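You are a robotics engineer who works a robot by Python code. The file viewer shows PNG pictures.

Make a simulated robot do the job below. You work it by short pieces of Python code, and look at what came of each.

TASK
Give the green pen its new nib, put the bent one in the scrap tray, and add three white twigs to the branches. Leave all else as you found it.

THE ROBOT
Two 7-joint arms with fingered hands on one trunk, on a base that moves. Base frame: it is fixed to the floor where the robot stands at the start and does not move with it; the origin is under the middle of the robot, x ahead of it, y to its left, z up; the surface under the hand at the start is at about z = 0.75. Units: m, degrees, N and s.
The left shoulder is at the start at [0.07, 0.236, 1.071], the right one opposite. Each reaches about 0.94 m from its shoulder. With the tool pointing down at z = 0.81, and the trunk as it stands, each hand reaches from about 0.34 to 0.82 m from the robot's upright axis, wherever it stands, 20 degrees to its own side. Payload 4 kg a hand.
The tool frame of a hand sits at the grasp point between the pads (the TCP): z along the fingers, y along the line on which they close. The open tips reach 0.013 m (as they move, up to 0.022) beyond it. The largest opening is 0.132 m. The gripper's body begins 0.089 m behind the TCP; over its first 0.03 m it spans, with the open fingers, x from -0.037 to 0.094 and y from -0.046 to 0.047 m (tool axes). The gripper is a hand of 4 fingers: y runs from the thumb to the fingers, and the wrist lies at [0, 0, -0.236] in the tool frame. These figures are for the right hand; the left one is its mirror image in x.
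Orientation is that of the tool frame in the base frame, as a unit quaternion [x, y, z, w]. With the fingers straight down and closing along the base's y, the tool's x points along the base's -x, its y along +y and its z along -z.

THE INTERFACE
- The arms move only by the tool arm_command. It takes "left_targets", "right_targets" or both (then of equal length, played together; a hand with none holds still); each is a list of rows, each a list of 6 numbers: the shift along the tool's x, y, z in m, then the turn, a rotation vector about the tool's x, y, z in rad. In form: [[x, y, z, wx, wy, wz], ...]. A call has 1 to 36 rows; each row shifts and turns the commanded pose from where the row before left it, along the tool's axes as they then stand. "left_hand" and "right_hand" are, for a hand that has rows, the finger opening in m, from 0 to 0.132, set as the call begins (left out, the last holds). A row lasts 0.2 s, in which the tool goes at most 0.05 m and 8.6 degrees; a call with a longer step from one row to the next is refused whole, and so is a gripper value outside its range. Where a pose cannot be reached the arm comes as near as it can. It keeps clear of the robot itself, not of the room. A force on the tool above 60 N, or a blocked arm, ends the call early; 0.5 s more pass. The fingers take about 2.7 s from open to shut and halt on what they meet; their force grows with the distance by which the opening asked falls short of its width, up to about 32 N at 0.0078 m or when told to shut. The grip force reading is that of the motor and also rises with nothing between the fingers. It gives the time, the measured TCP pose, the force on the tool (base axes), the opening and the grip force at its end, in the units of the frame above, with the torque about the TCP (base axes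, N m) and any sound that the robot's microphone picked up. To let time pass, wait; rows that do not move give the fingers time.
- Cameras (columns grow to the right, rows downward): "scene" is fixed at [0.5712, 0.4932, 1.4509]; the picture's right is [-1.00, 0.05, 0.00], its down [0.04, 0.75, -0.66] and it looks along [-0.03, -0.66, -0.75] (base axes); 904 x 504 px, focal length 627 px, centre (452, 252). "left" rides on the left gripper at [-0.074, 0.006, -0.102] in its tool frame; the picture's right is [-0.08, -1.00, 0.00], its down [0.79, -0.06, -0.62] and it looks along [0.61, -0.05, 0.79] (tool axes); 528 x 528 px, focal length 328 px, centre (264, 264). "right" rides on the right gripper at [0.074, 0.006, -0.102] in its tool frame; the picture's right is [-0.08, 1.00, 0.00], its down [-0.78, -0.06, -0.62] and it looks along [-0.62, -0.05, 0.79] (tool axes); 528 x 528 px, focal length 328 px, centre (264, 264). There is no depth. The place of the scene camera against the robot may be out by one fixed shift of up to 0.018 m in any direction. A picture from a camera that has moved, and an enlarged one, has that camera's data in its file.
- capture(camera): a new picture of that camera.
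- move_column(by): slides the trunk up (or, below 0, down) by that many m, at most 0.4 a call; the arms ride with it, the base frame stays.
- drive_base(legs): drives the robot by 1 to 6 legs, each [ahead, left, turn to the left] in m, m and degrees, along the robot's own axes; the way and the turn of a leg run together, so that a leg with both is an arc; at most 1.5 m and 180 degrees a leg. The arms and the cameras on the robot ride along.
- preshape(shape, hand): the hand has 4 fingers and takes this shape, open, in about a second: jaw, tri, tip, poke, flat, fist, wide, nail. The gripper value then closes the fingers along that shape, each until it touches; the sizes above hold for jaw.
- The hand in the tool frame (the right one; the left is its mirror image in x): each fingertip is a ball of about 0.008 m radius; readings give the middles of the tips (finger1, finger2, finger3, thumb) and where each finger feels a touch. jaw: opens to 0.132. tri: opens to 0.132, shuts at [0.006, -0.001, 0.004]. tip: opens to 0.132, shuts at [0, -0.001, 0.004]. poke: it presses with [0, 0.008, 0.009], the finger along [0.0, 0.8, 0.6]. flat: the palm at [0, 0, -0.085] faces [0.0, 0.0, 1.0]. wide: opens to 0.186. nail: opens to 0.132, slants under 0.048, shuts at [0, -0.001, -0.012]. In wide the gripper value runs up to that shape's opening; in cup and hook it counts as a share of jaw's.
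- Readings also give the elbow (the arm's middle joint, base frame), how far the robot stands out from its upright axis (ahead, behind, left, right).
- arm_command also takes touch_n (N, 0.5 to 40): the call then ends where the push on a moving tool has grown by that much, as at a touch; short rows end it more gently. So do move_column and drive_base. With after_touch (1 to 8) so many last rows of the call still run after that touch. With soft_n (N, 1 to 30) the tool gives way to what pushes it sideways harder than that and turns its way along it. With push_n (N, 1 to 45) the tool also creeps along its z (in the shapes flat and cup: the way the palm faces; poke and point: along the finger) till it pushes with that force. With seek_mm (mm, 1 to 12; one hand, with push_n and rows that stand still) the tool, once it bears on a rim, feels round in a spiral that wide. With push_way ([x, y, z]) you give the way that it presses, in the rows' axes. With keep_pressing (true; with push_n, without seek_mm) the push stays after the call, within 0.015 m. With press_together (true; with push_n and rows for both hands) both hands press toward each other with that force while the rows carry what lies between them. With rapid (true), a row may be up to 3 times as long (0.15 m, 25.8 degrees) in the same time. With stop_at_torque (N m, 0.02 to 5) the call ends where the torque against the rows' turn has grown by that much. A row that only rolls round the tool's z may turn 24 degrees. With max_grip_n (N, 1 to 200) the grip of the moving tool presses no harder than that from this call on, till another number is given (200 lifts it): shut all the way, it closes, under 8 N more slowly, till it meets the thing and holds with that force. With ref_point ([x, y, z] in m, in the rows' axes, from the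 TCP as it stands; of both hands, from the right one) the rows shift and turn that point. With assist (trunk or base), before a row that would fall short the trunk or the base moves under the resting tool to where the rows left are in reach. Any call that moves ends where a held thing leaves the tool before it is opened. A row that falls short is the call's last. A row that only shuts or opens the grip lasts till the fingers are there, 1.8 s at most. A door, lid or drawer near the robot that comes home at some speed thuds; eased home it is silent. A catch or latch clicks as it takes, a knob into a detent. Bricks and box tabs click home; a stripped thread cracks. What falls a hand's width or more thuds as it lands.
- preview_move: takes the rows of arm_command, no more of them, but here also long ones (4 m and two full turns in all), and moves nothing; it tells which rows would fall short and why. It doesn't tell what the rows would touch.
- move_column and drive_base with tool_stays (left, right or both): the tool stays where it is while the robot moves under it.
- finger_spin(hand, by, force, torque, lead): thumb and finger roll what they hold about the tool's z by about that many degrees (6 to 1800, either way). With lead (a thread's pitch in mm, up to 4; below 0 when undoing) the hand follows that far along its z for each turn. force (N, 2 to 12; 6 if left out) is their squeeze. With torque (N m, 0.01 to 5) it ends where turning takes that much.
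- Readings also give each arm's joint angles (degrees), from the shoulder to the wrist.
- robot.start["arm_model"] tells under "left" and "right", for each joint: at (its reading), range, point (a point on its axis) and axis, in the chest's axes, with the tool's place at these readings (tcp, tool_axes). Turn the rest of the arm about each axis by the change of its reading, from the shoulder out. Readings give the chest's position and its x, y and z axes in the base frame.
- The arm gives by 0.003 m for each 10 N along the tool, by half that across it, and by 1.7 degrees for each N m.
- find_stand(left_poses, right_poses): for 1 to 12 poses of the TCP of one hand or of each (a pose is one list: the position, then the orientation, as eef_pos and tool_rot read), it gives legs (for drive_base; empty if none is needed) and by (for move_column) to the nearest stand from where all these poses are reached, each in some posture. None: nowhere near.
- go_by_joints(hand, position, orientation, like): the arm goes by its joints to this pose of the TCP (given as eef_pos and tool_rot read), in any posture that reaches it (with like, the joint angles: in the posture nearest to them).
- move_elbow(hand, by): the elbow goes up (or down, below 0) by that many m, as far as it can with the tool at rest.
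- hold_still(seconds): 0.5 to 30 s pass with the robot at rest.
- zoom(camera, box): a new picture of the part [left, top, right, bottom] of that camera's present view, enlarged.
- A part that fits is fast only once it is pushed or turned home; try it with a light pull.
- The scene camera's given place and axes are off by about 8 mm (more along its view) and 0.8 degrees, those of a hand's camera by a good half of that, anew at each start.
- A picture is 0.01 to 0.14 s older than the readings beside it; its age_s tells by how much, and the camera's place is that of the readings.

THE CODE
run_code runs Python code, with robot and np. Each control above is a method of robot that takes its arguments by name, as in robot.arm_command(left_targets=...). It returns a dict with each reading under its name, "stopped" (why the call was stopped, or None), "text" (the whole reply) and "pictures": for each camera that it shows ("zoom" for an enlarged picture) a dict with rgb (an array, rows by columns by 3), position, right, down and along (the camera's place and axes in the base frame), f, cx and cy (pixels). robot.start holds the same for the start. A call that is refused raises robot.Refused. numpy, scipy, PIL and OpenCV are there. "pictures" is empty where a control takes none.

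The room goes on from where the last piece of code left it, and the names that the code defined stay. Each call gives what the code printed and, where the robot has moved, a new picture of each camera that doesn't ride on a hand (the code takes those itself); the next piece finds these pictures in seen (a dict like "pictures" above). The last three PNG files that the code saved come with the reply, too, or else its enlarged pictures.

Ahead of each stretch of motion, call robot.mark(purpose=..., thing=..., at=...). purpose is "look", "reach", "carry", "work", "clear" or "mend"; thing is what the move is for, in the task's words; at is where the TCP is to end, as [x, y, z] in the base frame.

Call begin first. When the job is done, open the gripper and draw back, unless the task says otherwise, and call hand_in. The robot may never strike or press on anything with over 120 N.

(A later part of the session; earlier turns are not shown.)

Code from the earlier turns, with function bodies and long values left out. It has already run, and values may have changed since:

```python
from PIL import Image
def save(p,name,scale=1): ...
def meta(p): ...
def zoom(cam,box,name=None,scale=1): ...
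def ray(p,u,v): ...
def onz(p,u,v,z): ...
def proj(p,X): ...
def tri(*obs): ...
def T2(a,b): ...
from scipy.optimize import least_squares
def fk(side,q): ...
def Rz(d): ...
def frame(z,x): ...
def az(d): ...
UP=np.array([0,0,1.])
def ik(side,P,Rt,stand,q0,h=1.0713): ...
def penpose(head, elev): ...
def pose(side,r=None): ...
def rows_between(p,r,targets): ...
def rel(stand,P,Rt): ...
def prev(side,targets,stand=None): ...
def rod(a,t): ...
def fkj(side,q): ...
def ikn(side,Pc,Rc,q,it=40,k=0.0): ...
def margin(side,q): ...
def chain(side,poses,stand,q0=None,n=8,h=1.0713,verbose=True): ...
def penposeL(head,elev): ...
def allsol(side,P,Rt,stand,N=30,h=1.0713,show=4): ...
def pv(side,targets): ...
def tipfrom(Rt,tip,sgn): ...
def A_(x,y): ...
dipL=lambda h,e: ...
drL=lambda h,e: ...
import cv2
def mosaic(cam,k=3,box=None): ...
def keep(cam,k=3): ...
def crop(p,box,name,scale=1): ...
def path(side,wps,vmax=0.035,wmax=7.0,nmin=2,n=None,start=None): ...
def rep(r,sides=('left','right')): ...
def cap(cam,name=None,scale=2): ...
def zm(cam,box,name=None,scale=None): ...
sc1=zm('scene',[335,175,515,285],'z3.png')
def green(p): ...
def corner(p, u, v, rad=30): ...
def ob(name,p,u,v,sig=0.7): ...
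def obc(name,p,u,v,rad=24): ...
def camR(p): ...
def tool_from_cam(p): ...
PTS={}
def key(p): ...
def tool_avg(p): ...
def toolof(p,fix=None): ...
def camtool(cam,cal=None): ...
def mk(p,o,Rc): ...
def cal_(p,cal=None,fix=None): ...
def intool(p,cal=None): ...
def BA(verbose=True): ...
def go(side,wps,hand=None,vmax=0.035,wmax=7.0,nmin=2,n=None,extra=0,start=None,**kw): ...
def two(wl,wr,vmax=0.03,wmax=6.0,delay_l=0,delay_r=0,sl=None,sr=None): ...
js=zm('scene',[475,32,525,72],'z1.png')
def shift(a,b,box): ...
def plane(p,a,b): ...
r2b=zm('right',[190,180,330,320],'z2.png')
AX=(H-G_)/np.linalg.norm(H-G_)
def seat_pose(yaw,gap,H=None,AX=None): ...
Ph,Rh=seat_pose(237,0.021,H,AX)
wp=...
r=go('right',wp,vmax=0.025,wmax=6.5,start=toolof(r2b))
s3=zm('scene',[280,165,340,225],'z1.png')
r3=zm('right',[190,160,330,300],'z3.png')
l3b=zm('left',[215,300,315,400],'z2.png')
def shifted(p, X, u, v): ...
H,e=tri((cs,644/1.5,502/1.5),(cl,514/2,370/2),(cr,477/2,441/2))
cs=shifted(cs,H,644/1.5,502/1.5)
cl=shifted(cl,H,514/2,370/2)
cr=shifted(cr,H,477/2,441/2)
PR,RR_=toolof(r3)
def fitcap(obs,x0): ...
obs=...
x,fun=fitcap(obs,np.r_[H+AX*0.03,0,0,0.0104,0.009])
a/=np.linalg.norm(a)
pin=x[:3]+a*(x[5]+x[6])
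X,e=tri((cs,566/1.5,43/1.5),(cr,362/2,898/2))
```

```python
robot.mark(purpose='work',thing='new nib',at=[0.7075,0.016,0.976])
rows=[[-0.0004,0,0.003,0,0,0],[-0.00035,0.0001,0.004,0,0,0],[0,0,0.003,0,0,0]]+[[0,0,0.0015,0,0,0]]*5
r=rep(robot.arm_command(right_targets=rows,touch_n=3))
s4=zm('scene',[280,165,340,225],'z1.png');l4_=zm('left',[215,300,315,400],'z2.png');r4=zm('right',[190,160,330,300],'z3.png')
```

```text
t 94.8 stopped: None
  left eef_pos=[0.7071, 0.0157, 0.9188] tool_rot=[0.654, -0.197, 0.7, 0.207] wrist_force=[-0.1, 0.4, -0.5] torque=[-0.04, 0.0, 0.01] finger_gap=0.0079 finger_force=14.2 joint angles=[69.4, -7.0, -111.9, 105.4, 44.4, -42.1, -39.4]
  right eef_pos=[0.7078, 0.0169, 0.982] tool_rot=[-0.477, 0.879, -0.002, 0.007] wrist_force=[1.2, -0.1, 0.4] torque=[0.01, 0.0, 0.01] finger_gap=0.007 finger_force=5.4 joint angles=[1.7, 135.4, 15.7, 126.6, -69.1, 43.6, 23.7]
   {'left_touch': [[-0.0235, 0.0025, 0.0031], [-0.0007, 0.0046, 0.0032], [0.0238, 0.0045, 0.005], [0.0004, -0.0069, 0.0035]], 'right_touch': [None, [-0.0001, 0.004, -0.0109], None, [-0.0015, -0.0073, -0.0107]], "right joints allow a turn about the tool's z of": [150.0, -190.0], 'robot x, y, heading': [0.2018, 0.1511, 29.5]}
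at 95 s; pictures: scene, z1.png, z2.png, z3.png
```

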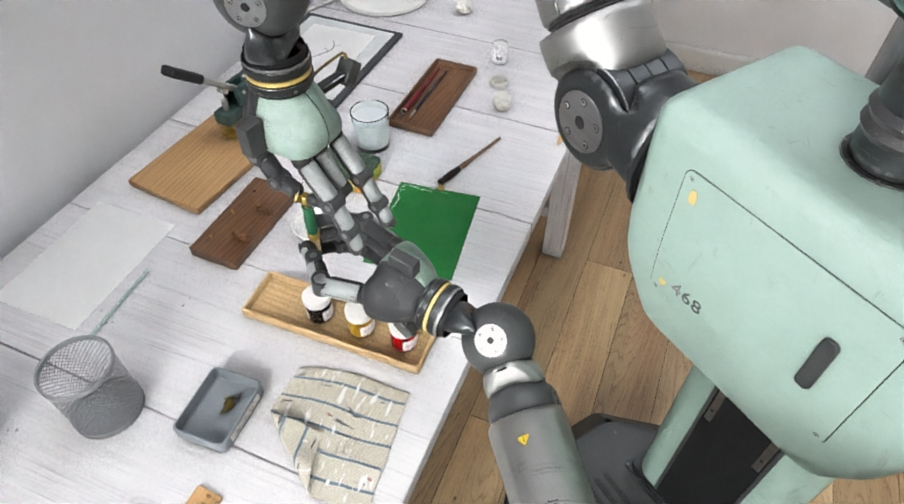

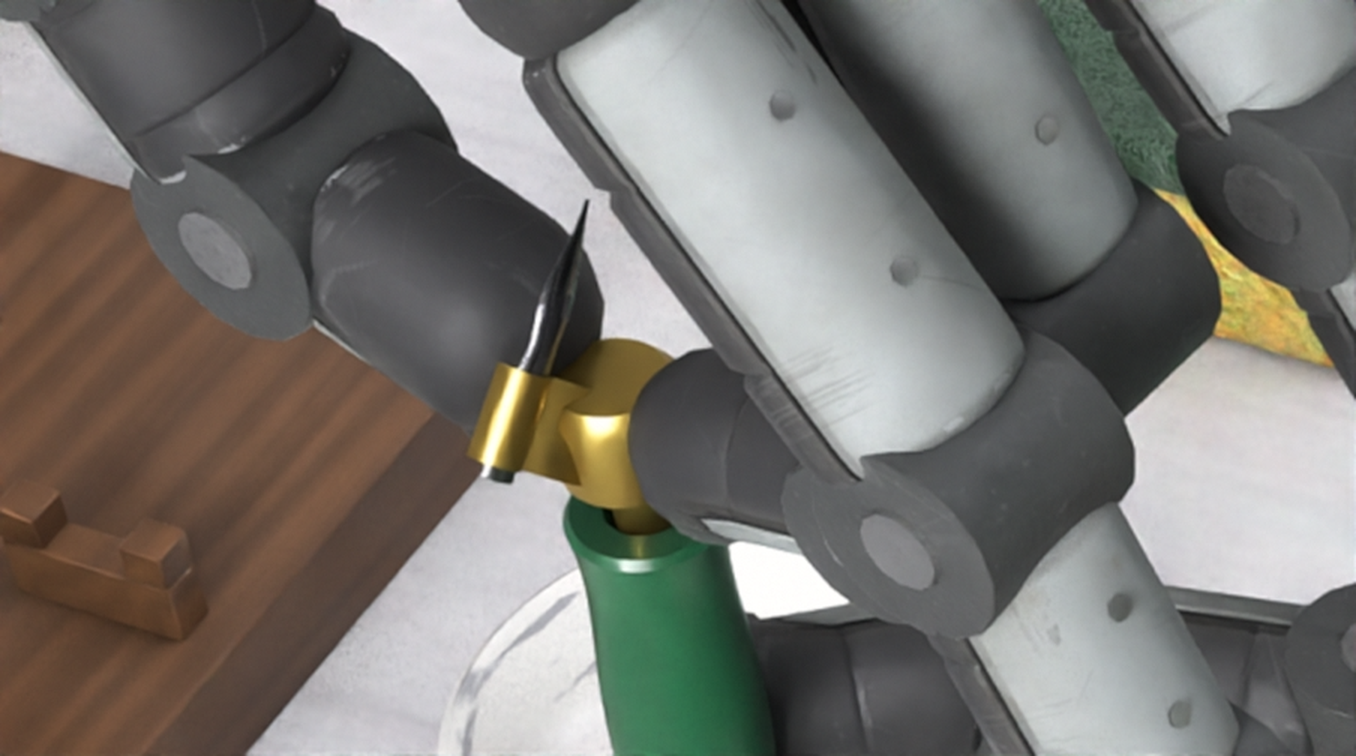

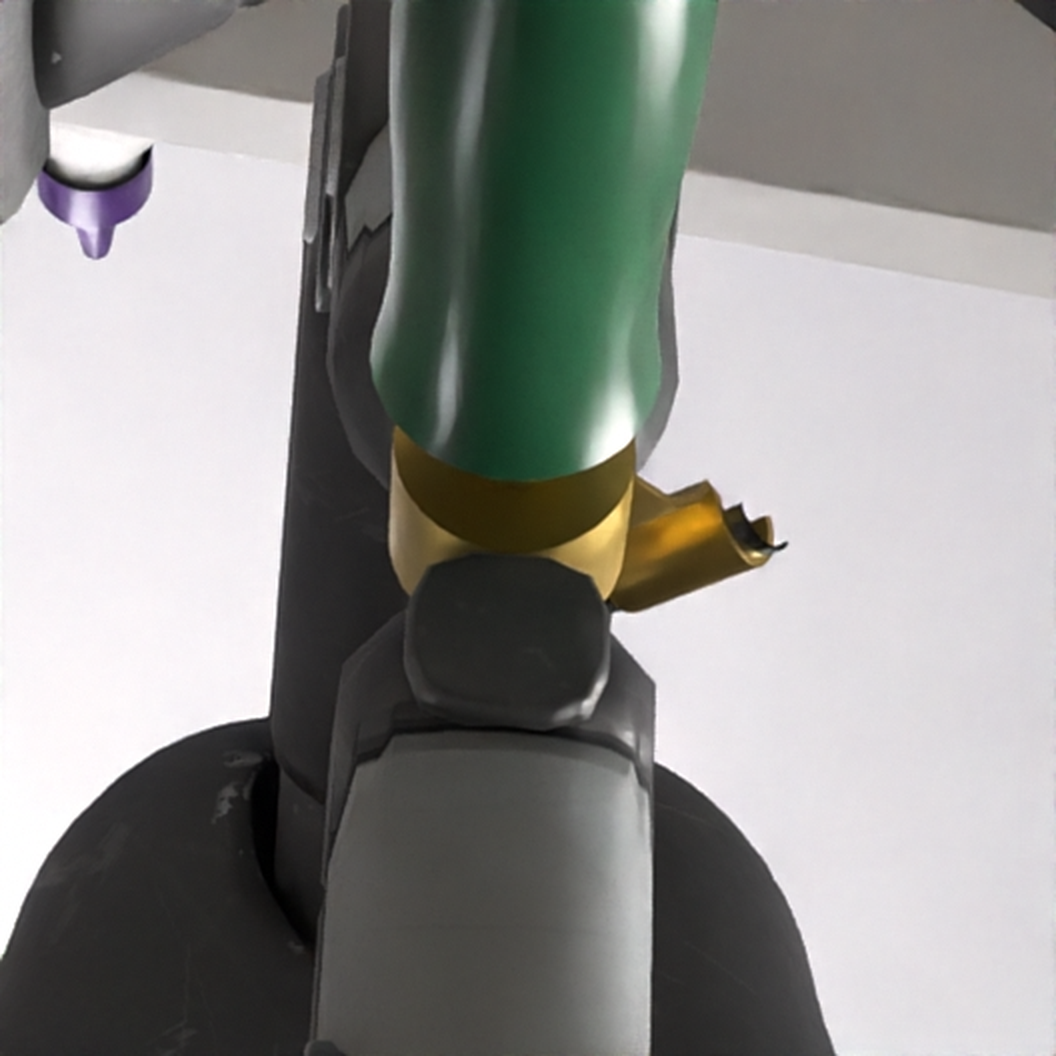

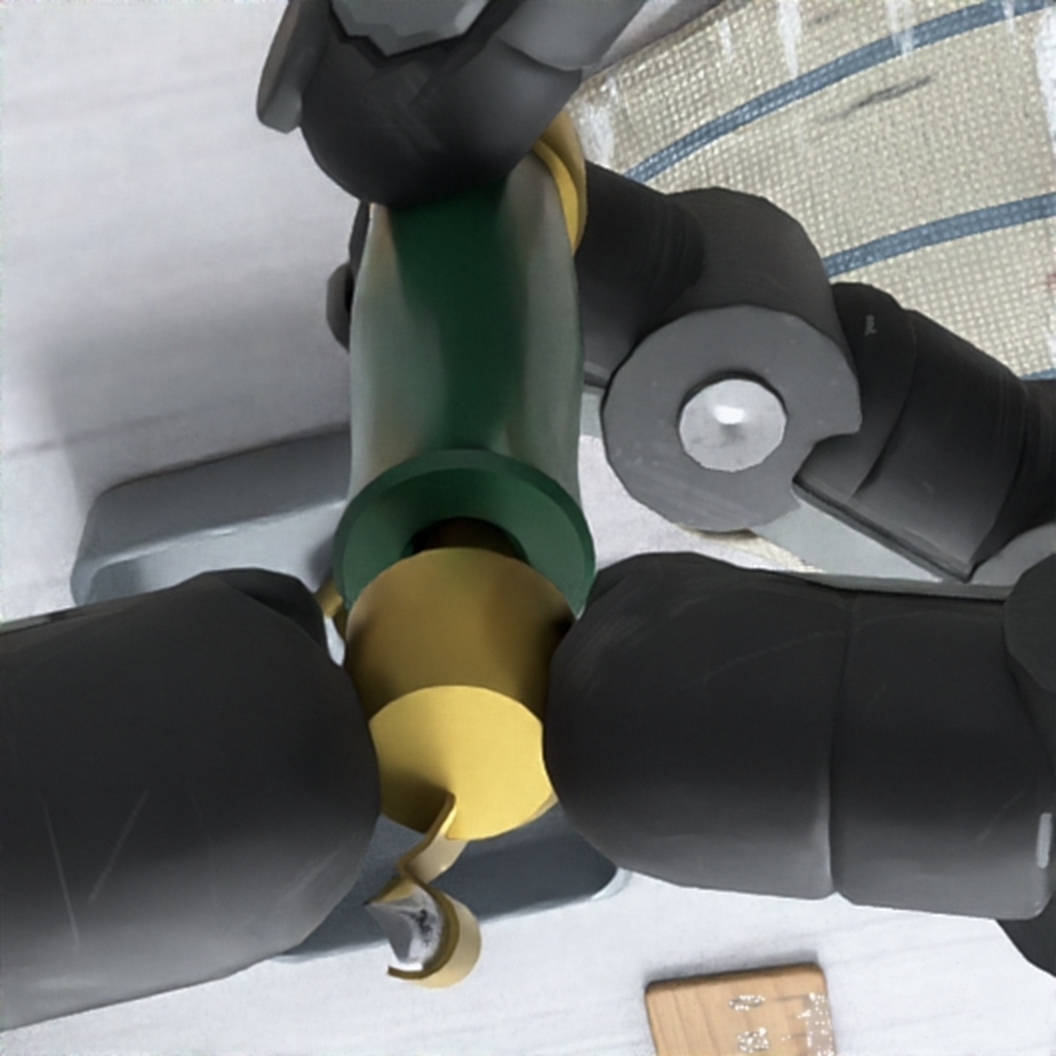

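```python
rows=[[0.0002,0,0.0015,0,0,0]]*2+[[0,0,0.001,0,0,0]]*8+[[0]*6]*2
r=rep(robot.arm_command(right_targets=rows,touch_n=9))
s5=zm('scene',[280,165,340,225],'z1.png');l5_=zm('left',[215,300,315,400],'z2.png');r5=zm('right',[190,160,330,300],'z3.png')
```

```text
t 97.4 stopped: None
  left eef_pos=[0.7062, 0.0139, 0.9176] tool_rot=[0.655, -0.198, 0.699, 0.208] wrist_force=[1.6, 0.2, -6.1] torque=[0.01, 0.01, 0.03] finger_gap=0.008 finger_force=13.8 joint angles=[69.3, -7.0, -112.0, 105.3, 44.4, -42.1, -39.4]
  right eef_pos=[0.7075, 0.0156, 0.9723] tool_rot=[-0.477, 0.879, -0.002, 0.007] wrist_force=[-0.7, 0.0, 5.7] torque=[-0.03, -0.02, 0.05] finger_gap=0.0079 finger_force=5.0 joint angles=[1.4, 134.5, 15.1, 127.5, -68.6, 42.1, 24.3]
   {'left_mean force': [-0.01, -0.24, -6.06], 'left_touch': [[-0.0228, 0.0031, 0.0027], [0.0002, 0.0047, 0.0034], [0.0229, 0.0044, 0.0051], [-0.0001, -0.0068, 0.0032]], 'right_mean force': [-0.22, 0.19, 5.8], 'right_touch': [None, [0.0, 0.0046, -0.0092], None, [-0.0013, -0.0069, -0.0124]], "right joints allow a turn about the tool's z of": [150.0, -200.0], 'robot x, y, heading': [0.2018, 0.1511, 29.5], 'heard': 'snap'}
at 97 s; pictures: scene, z1.png, z2.png, z3.png
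```

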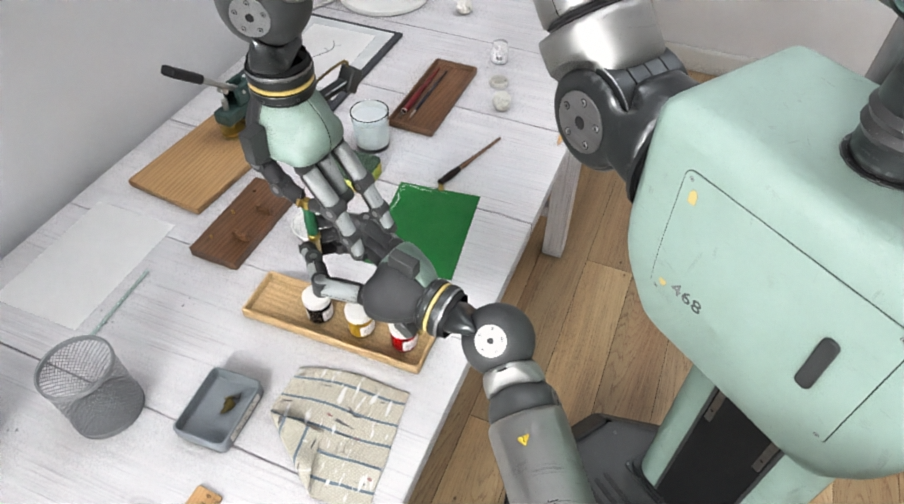

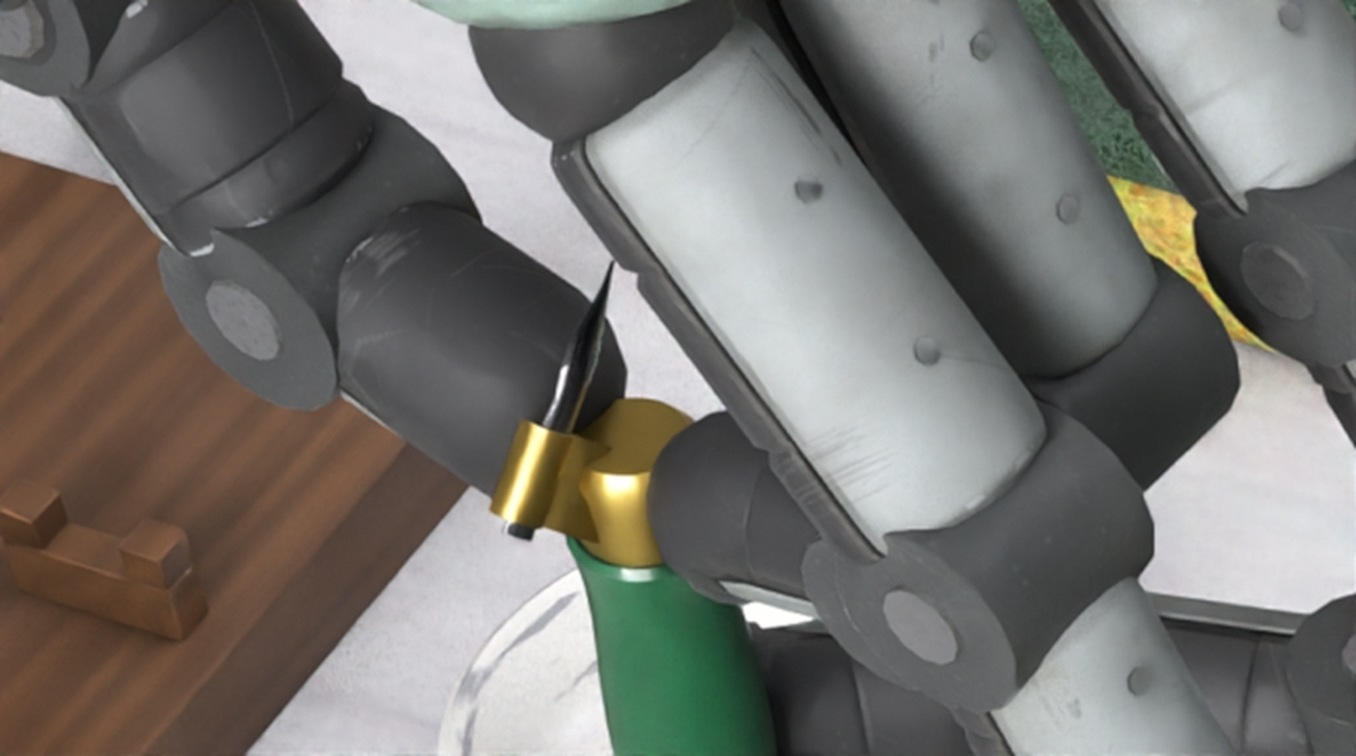

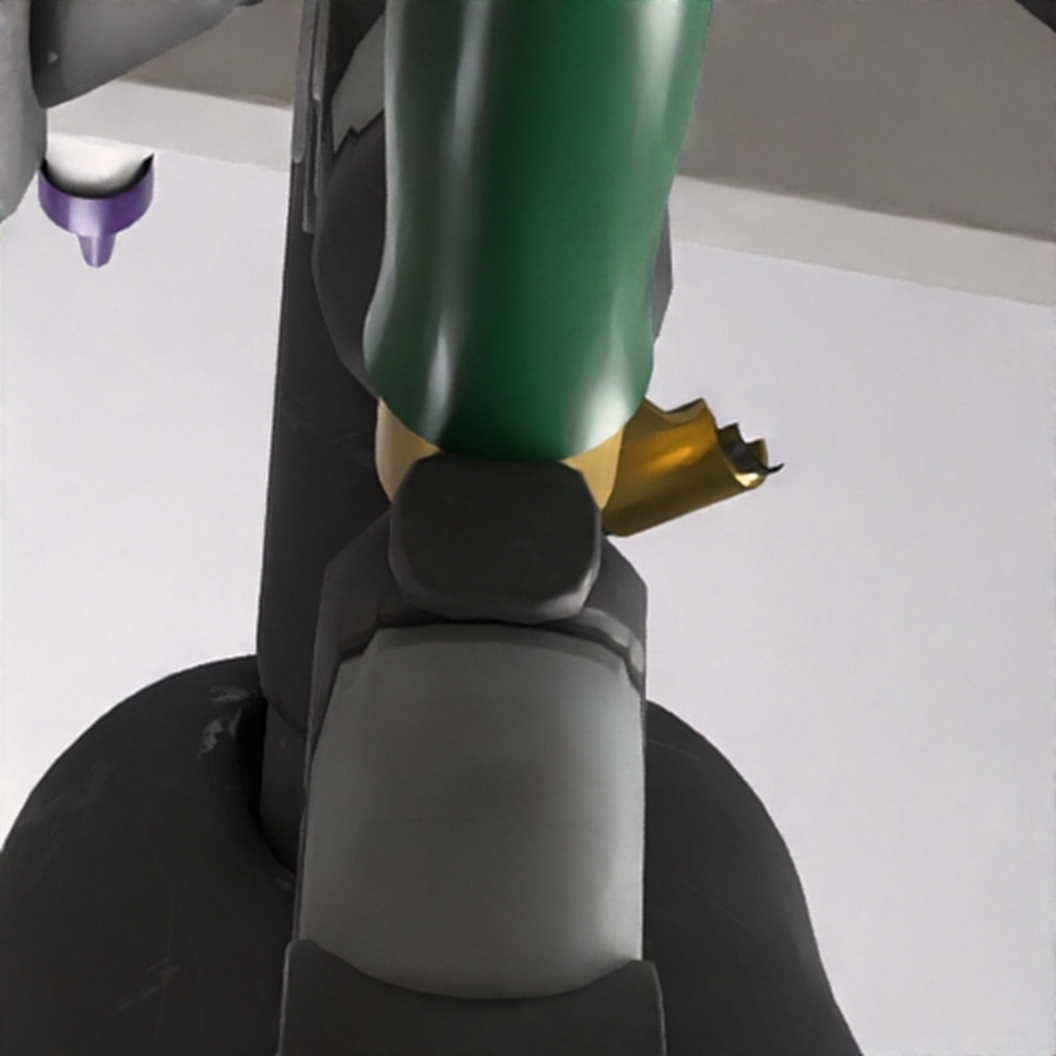

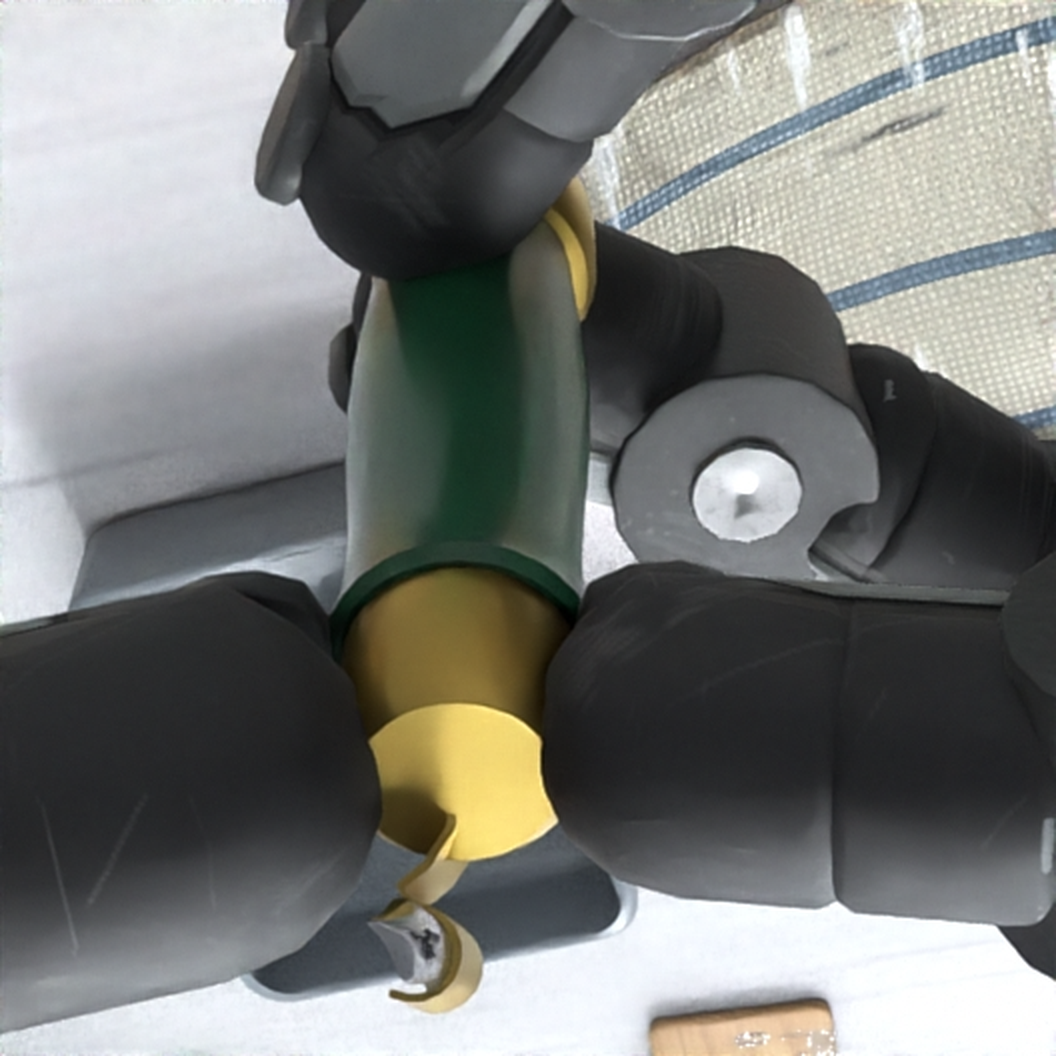

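```python
r=rep(robot.arm_command(right_targets=[[0,0,-0.0011,0,0,0]]*5+[[0]*6]*3))
r6=zm('right',[190,160,330,300],'z3.png')
```

```text
t 99.1 stopped: None
  left eef_pos=[0.7067, 0.0142, 0.9192] tool_rot=[0.654, -0.197, 0.701, 0.208] wrist_force=[-0.1, -0.8, -0.2] torque=[0.0, -0.01, -0.05] finger_gap=0.0078 finger_force=13.9 joint angles=[69.4, -7.0, -111.9, 105.4, 44.5, -42.1, -39.4]
  right eef_pos=[0.7076, 0.0164, 0.9758] tool_rot=[-0.477, 0.879, -0.002, 0.007] wrist_force=[0.5, 0.1, -0.2] torque=[-0.04, -0.01, -0.02] finger_gap=0.0069 finger_force=5.5 joint angles=[1.5, 134.8, 15.3, 127.2, -68.8, 42.6, 24.1]
   {'left_mean force': [-0.28, 0.02, -0.12], 'left_touch': [[-0.0231, 0.0037, 0.0027], [-0.0005, 0.0044, 0.0029], [0.0229, 0.0039, 0.0051], [0.0003, -0.0071, 0.0026]], 'right_mean force': [0.48, -0.03, 0.34], 'right_touch': [None, [0.0005, 0.0048, -0.0106], None, [-0.0012, -0.0066, -0.0107]], "right joints allow a turn about the tool's z of": [150.0, -200.0], 'robot x, y, heading': [0.2018, 0.1511, 29.5]}
at 99 s; pictures: scene, z3.png
```

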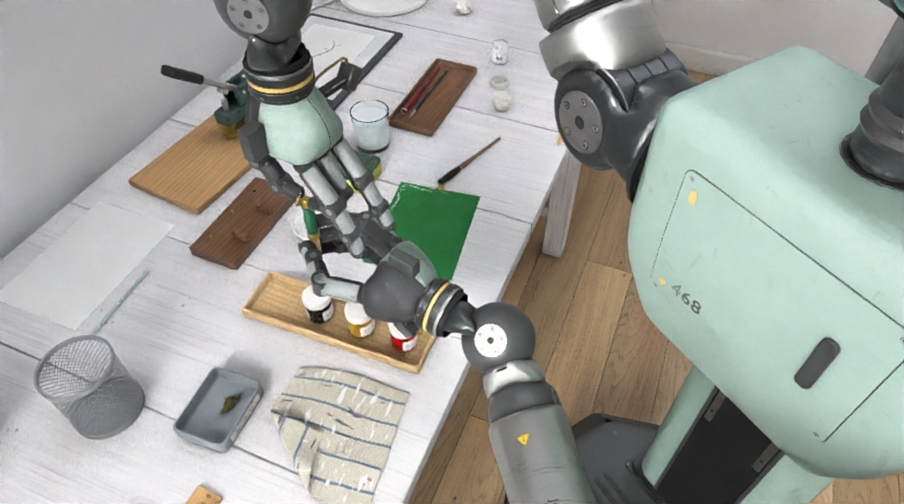

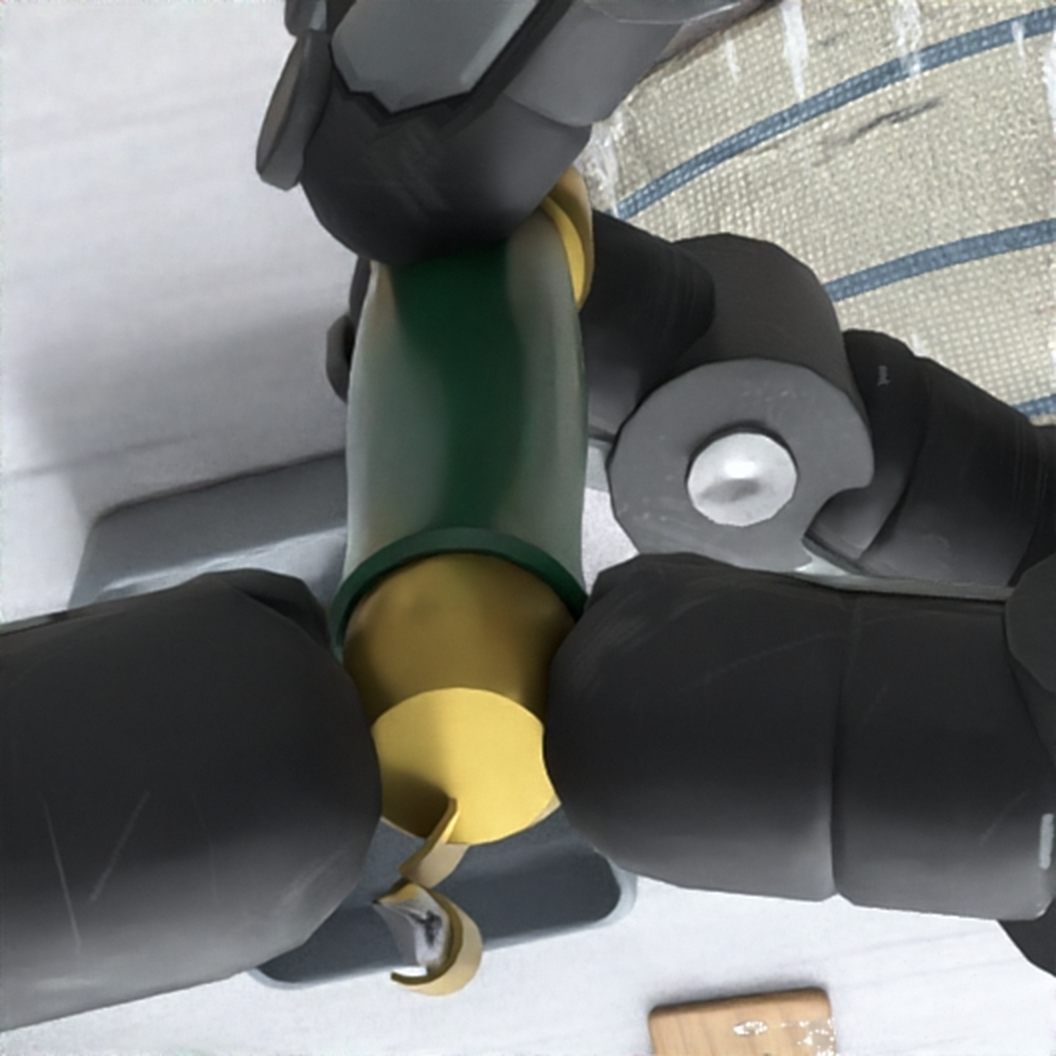

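```python
r=rep(robot.arm_command(right_targets=[[0,0,-0.0008,0,0,0]]*2+[[0]*6]*4))
r7=zm('right',[190,160,330,300],'z3.png')
```

```text
t 100.4 stopped: None
  left eef_pos=[0.7068, 0.0141, 0.9194] tool_rot=[0.654, -0.198, 0.7, 0.208] wrist_force=[-0.3, -0.9, 1.9] torque=[0.03, 0.01, 0.0] finger_gap=0.0074 finger_force=14.3 joint angles=[69.4, -7.0, -111.9, 105.4, 44.4, -42.2, -39.4]
  right eef_pos=[0.7082, 0.0155, 0.977] tool_rot=[-0.477, 0.879, -0.002, 0.007] wrist_force=[0.0, 1.3, -2.3] torque=[0.02, 0.0, 0.04] finger_gap=0.0064 finger_force=4.4 joint angles=[1.6, 134.9, 15.2, 127.0, -68.9, 42.8, 23.8]
   {'left_mean force': [-0.05, -0.6, 1.34], 'left_touch': [[-0.0228, 0.0026, 0.0032], [0.0003, 0.0035, 0.0021], [0.0232, 0.0038, 0.0047], [0.0006, -0.0071, 0.0022]], 'right_mean force': [-0.06, 0.25, -1.97], 'right_touch': [None, [-0.0003, 0.005, -0.0091], None, [0.0, -0.0071, -0.0101]], "right joints allow a turn about the tool's z of": [150.0, -190.0], 'robot x, y, heading': [0.2018, 0.1511, 29.5]}
at 100 s; pictures: scene, z3.png
```

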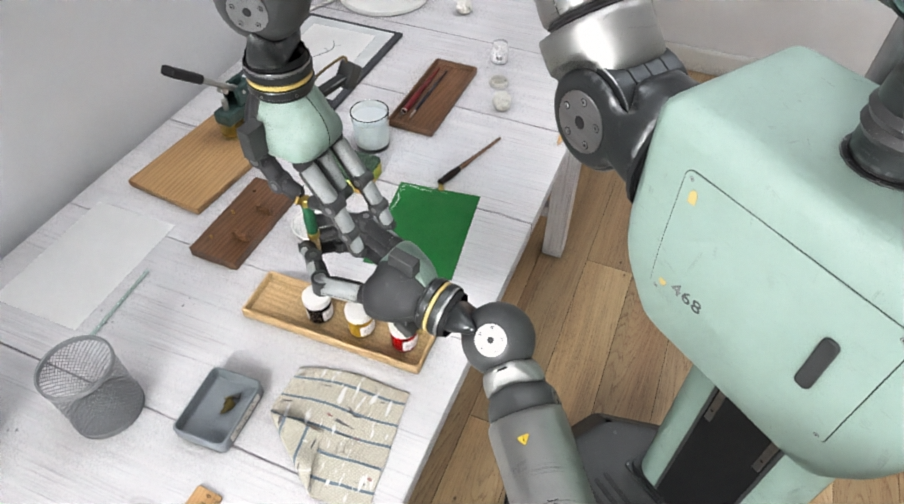

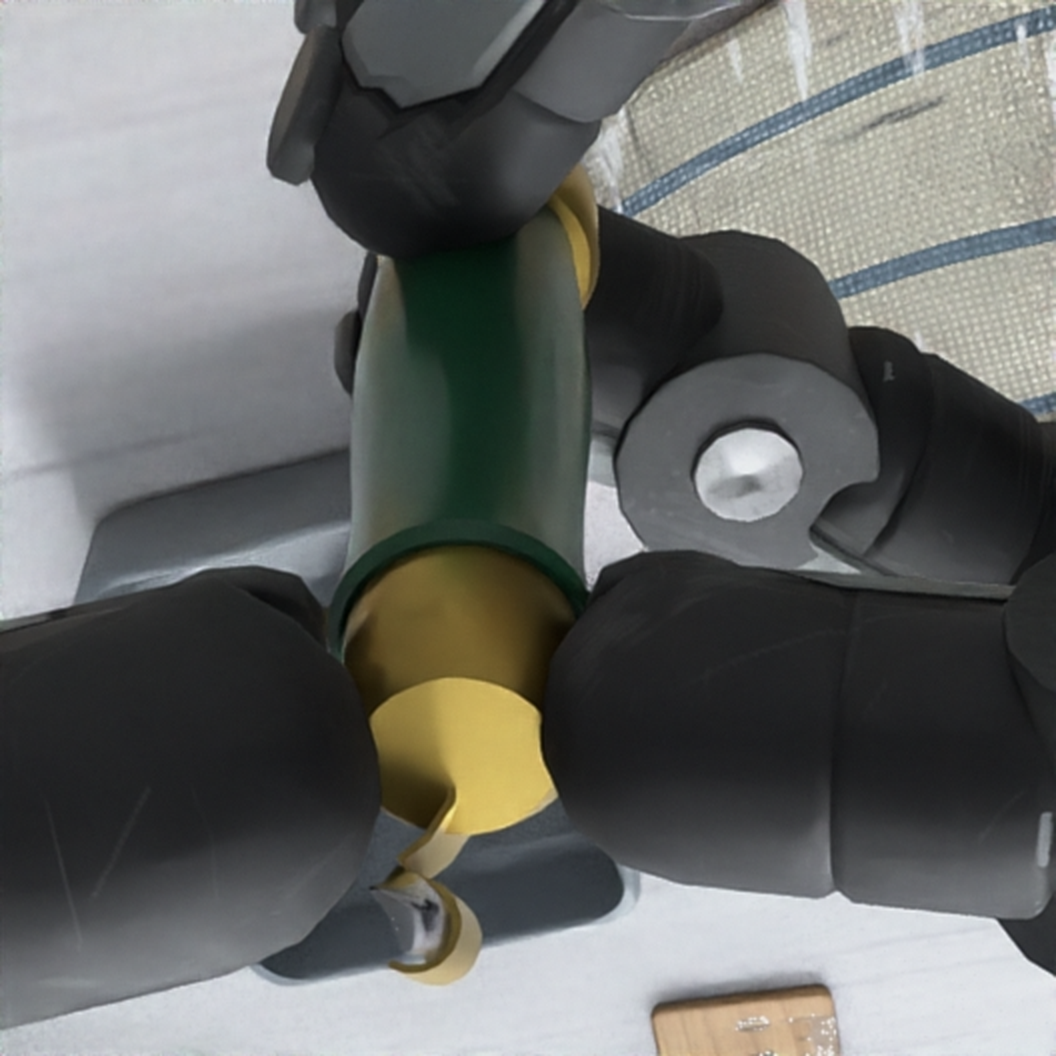

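```python
robot.mark(purpose='clear',thing='new nib',at=[0.708,0.016,1.03])
r=rep(robot.arm_command(right_targets=[[0]*6]*4+[[0,0,-s,0,0,0] for s in(0.004,0.01,0.016,0.016,0.008)],right_hand=0.034))
s8=zm('scene',[280,165,340,225],'z1.png');l8_=zm('left',[215,310,315,410],'z2.png');r8=zm('right',[200,140,320,260],'z3.png')
```

```text
t 103.9 stopped: None
  left eef_pos=[0.7069, 0.0142, 0.9189] tool_rot=[0.654, -0.197, 0.7, 0.208] wrist_force=[-0.3, 0.0, -0.8] torque=[-0.03, 0.0, -0.01] finger_gap=0.0073 finger_force=13.8 joint angles=[69.4, -7.0, -111.9, 105.4, 44.4, -42.1, -39.3]
  right eef_pos=[0.7056, 0.0154, 1.0319] tool_rot=[-0.477, 0.879, -0.002, 0.007] wrist_force=[-0.5, -0.7, 0.6] torque=[0.01, 0.0, 0.01] finger_gap=0.0344 finger_force=0.0 joint angles=[4.5, 140.1, 16.8, 121.3, -72.5, 51.1, 18.4]
   {'left_touch': [[-0.0224, 0.0032, 0.0031], [0.0003, 0.0041, 0.0034], [0.0231, 0.0042, 0.0052], [-0.0007, -0.0065, 0.0027]], "right joints allow a turn about the tool's z of": [150.0, -190.0], 'robot x, y, heading': [0.2018, 0.1511, 29.5]}
at 104 s; pictures: scene, z1.png, z2.png, z3.png
```

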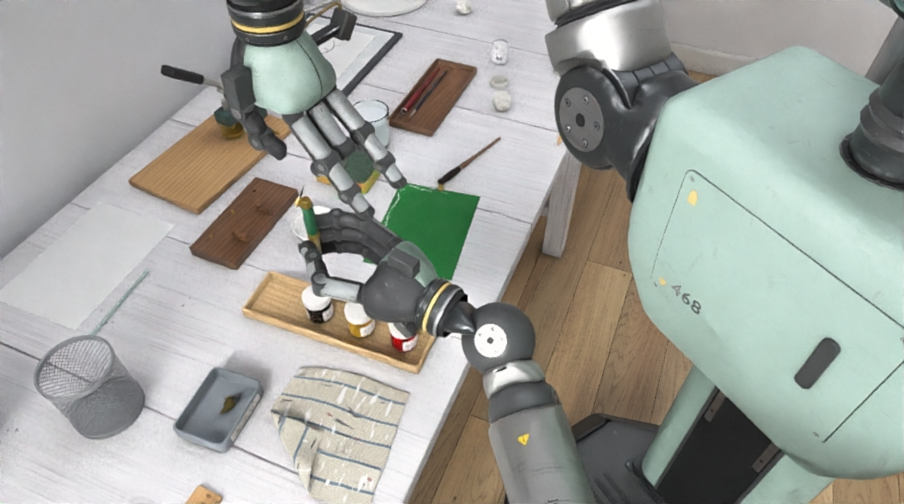

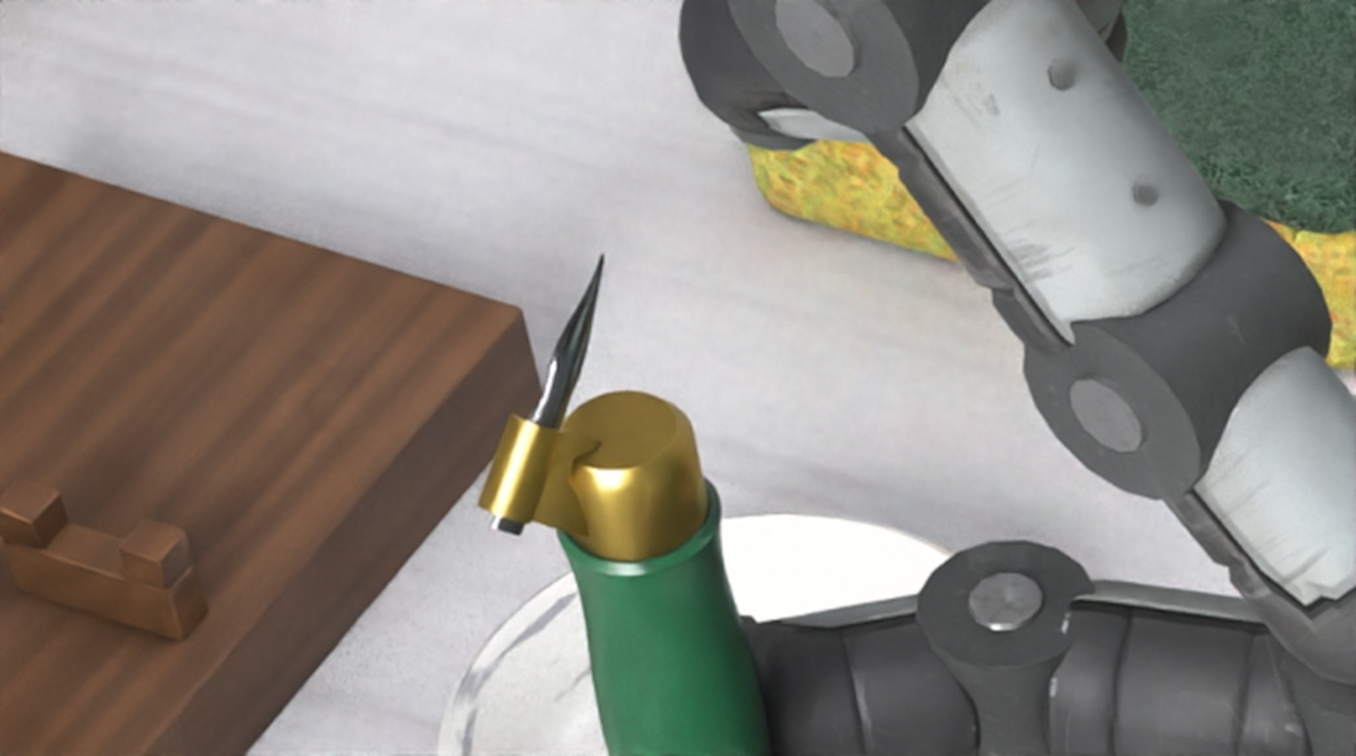

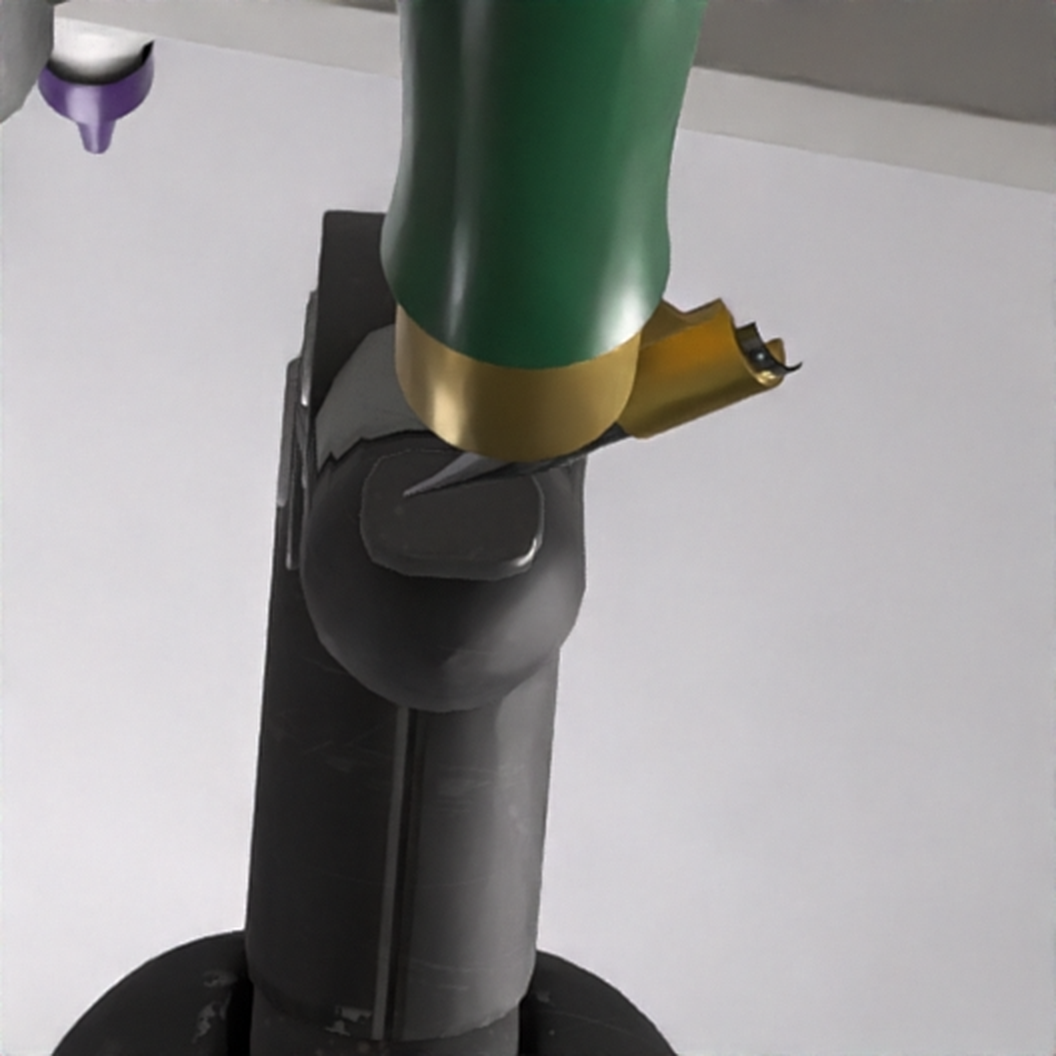

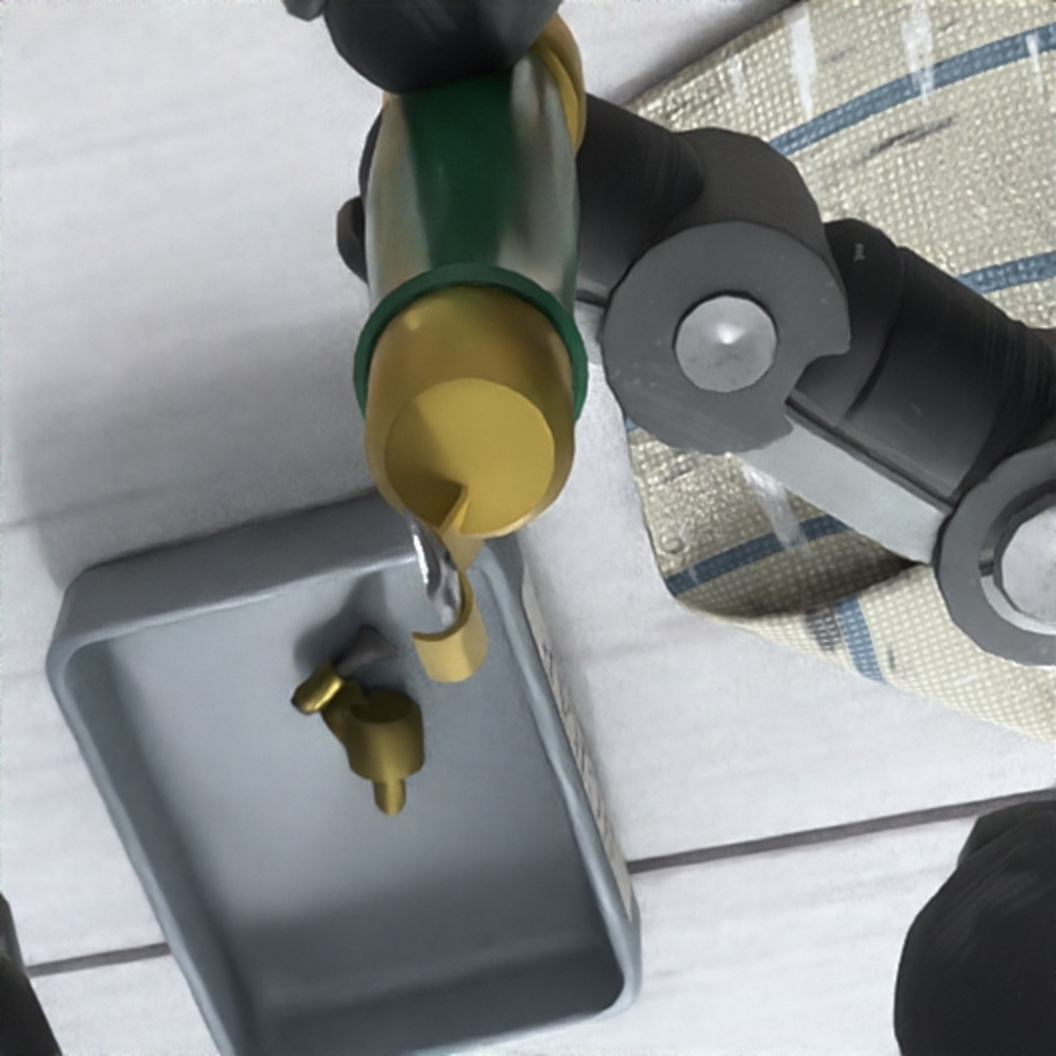

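```python
ob('c_tip',s8,603/1.5,254/1.5,1.5);ob('c_tip',l8_,401/2,498/2,1.5);ob('c_tip',r8,402/2,510/2,2)
ob('c_top',s8,628/1.5,430/1.5,1.5);ob('c_top',r8,470/2,456/2,1.5)
BA(False);PL,RL_=toolof(l8_)
TIP=RL_.T@(PTS['c_tip']-PL);print('tip',TIP*1000,'top',RL_.T@(PTS['c_top']-PL)*1000,proj(intool(l8_),TIP)*2)
c=cal_(js);zt=PTS['z']
# jar: fit base circle and rim circle
def circ(c,C,rad,n=72):
    t=np.linspace(0,2*np.pi,n);return np.array([proj(c,C+rad*np.array([np.cos(a),np.sin(a),0])) for a in t])*1.5
def f(x):
    b=circ(c,np.array([x[0],x[1],zt+0.001]),x[2]);rr=circ(c,np.array([x[0],x[1],x[3]]),x[4])
    return [b[:,0].min()-509,b[:,0].max()-829,b[:,1].max()-629,rr[:,0].min()-549,rr[:,0].max()-833,rr[:,1].min()-117,rr[:,1].max()-265]
s=least_squares(f,[0.43,-0.63,0.018,0.79,0.016],x_scale=1e-3);print(s.x,np.round(s.fun,1));JARC=s.x
for zi in np.arange(0.775,0.79,0.002):print(round(zi,3),circ(c,np.array([JARC[0],JARC[1],zi]),JARC[4]-0.0015)[:,1].min())
print('inner rim top',circ(c,np.array([JARC[0],JARC[1],JARC[3]]),JARC[4]-0.0015)[:,1].min())
# card frame and ortho picture
C1,C2,C3,C4=[PTS[k] for k in('C1','C2','C3','C4')];EU=(C2-C1+C4-C3);EU[2]=0;EU/=np.linalg.norm(EU);EV=np.cross(UP,EU);print(C1,EU,EV)
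def card(u,v,h=0): return C3*[1,1,0]+EU*u/1000-EV*v/1000+UP*(zt+h)   # u along the far edge, v toward the robot, in mm
def ortho(p,k=6,box=(-5,-5,187,140)):
    c=cal_(p) if 'raw' not in p else p
    U,V=np.meshgrid(np.arange(box[0],box[2],1/k),np.arange(box[1],box[3],1/k))
    X=(C3*[1,1,0]+UP*zt)[None,None]+U[...,None]*EU/1000-V[...,None]*EV/1000;d=X-c['position'];w=d@c['along']
    return cv2.remap(p['rgb'],(c['cx']+c['f']*(d@c['right'])/w-.5).astype(np.float32),(c['cy']+c['f']*(d@c['down'])/w-.5).astype(np.float32),cv2.INTER_CUBIC)
def grid(im,k,box,step=10):
    im=im.copy()
    for u in range(int(np.ceil(box[0]/step))*step,box[2],step):
        x=int((u-box[0])*k);cv2.line(im,(x,0),(x,8),(255,0,0),1);cv2.putText(im,str(u),(x-10,20),0,0.4,(255,0,0),1)
    for v in range(int(np.ceil(box[1]/step))*step,box[3],step):
        y=int((v-box[1])*k);cv2.line(im,(0,y),(8,y),(255,0,0),1);cv2.putText(im,str(v),(10,y+4),0,0.4,(255,0,0),1)
    return im
cardS=zm('scene',[358,175,440,280])
box=(-5,-5,187,95);Image.fromarray(grid(ortho(sc1,8,box),8,box)).save('z1.png')
```

```text
tip [82.7844  2.393   7.8482] top [67.9885 -2.0262  4.0979] [401.0508 497.5073]
[ 0.4318 -0.6341  0.0173  0.7925  0.0149] [-0.7 -0.6 -0.1  0.6  0.6  0.   0.1]
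0.775 275.04194607411864
0.777 258.0212159099324
0.779 240.96045727873616
0.781 223.85952880899436
0.783 206.7182884626709
0.785 189.5365935312825
0.787 172.3143006319499
0.789 155.0512657034012
inner rim top 124.33790312757333
[ 0.5513 -0.0609  0.7502] [-0.2941 -0.9558  0.    ] [ 0.9558 -0.2941  0.    ]
at 104 s; pictures: z1.png
```

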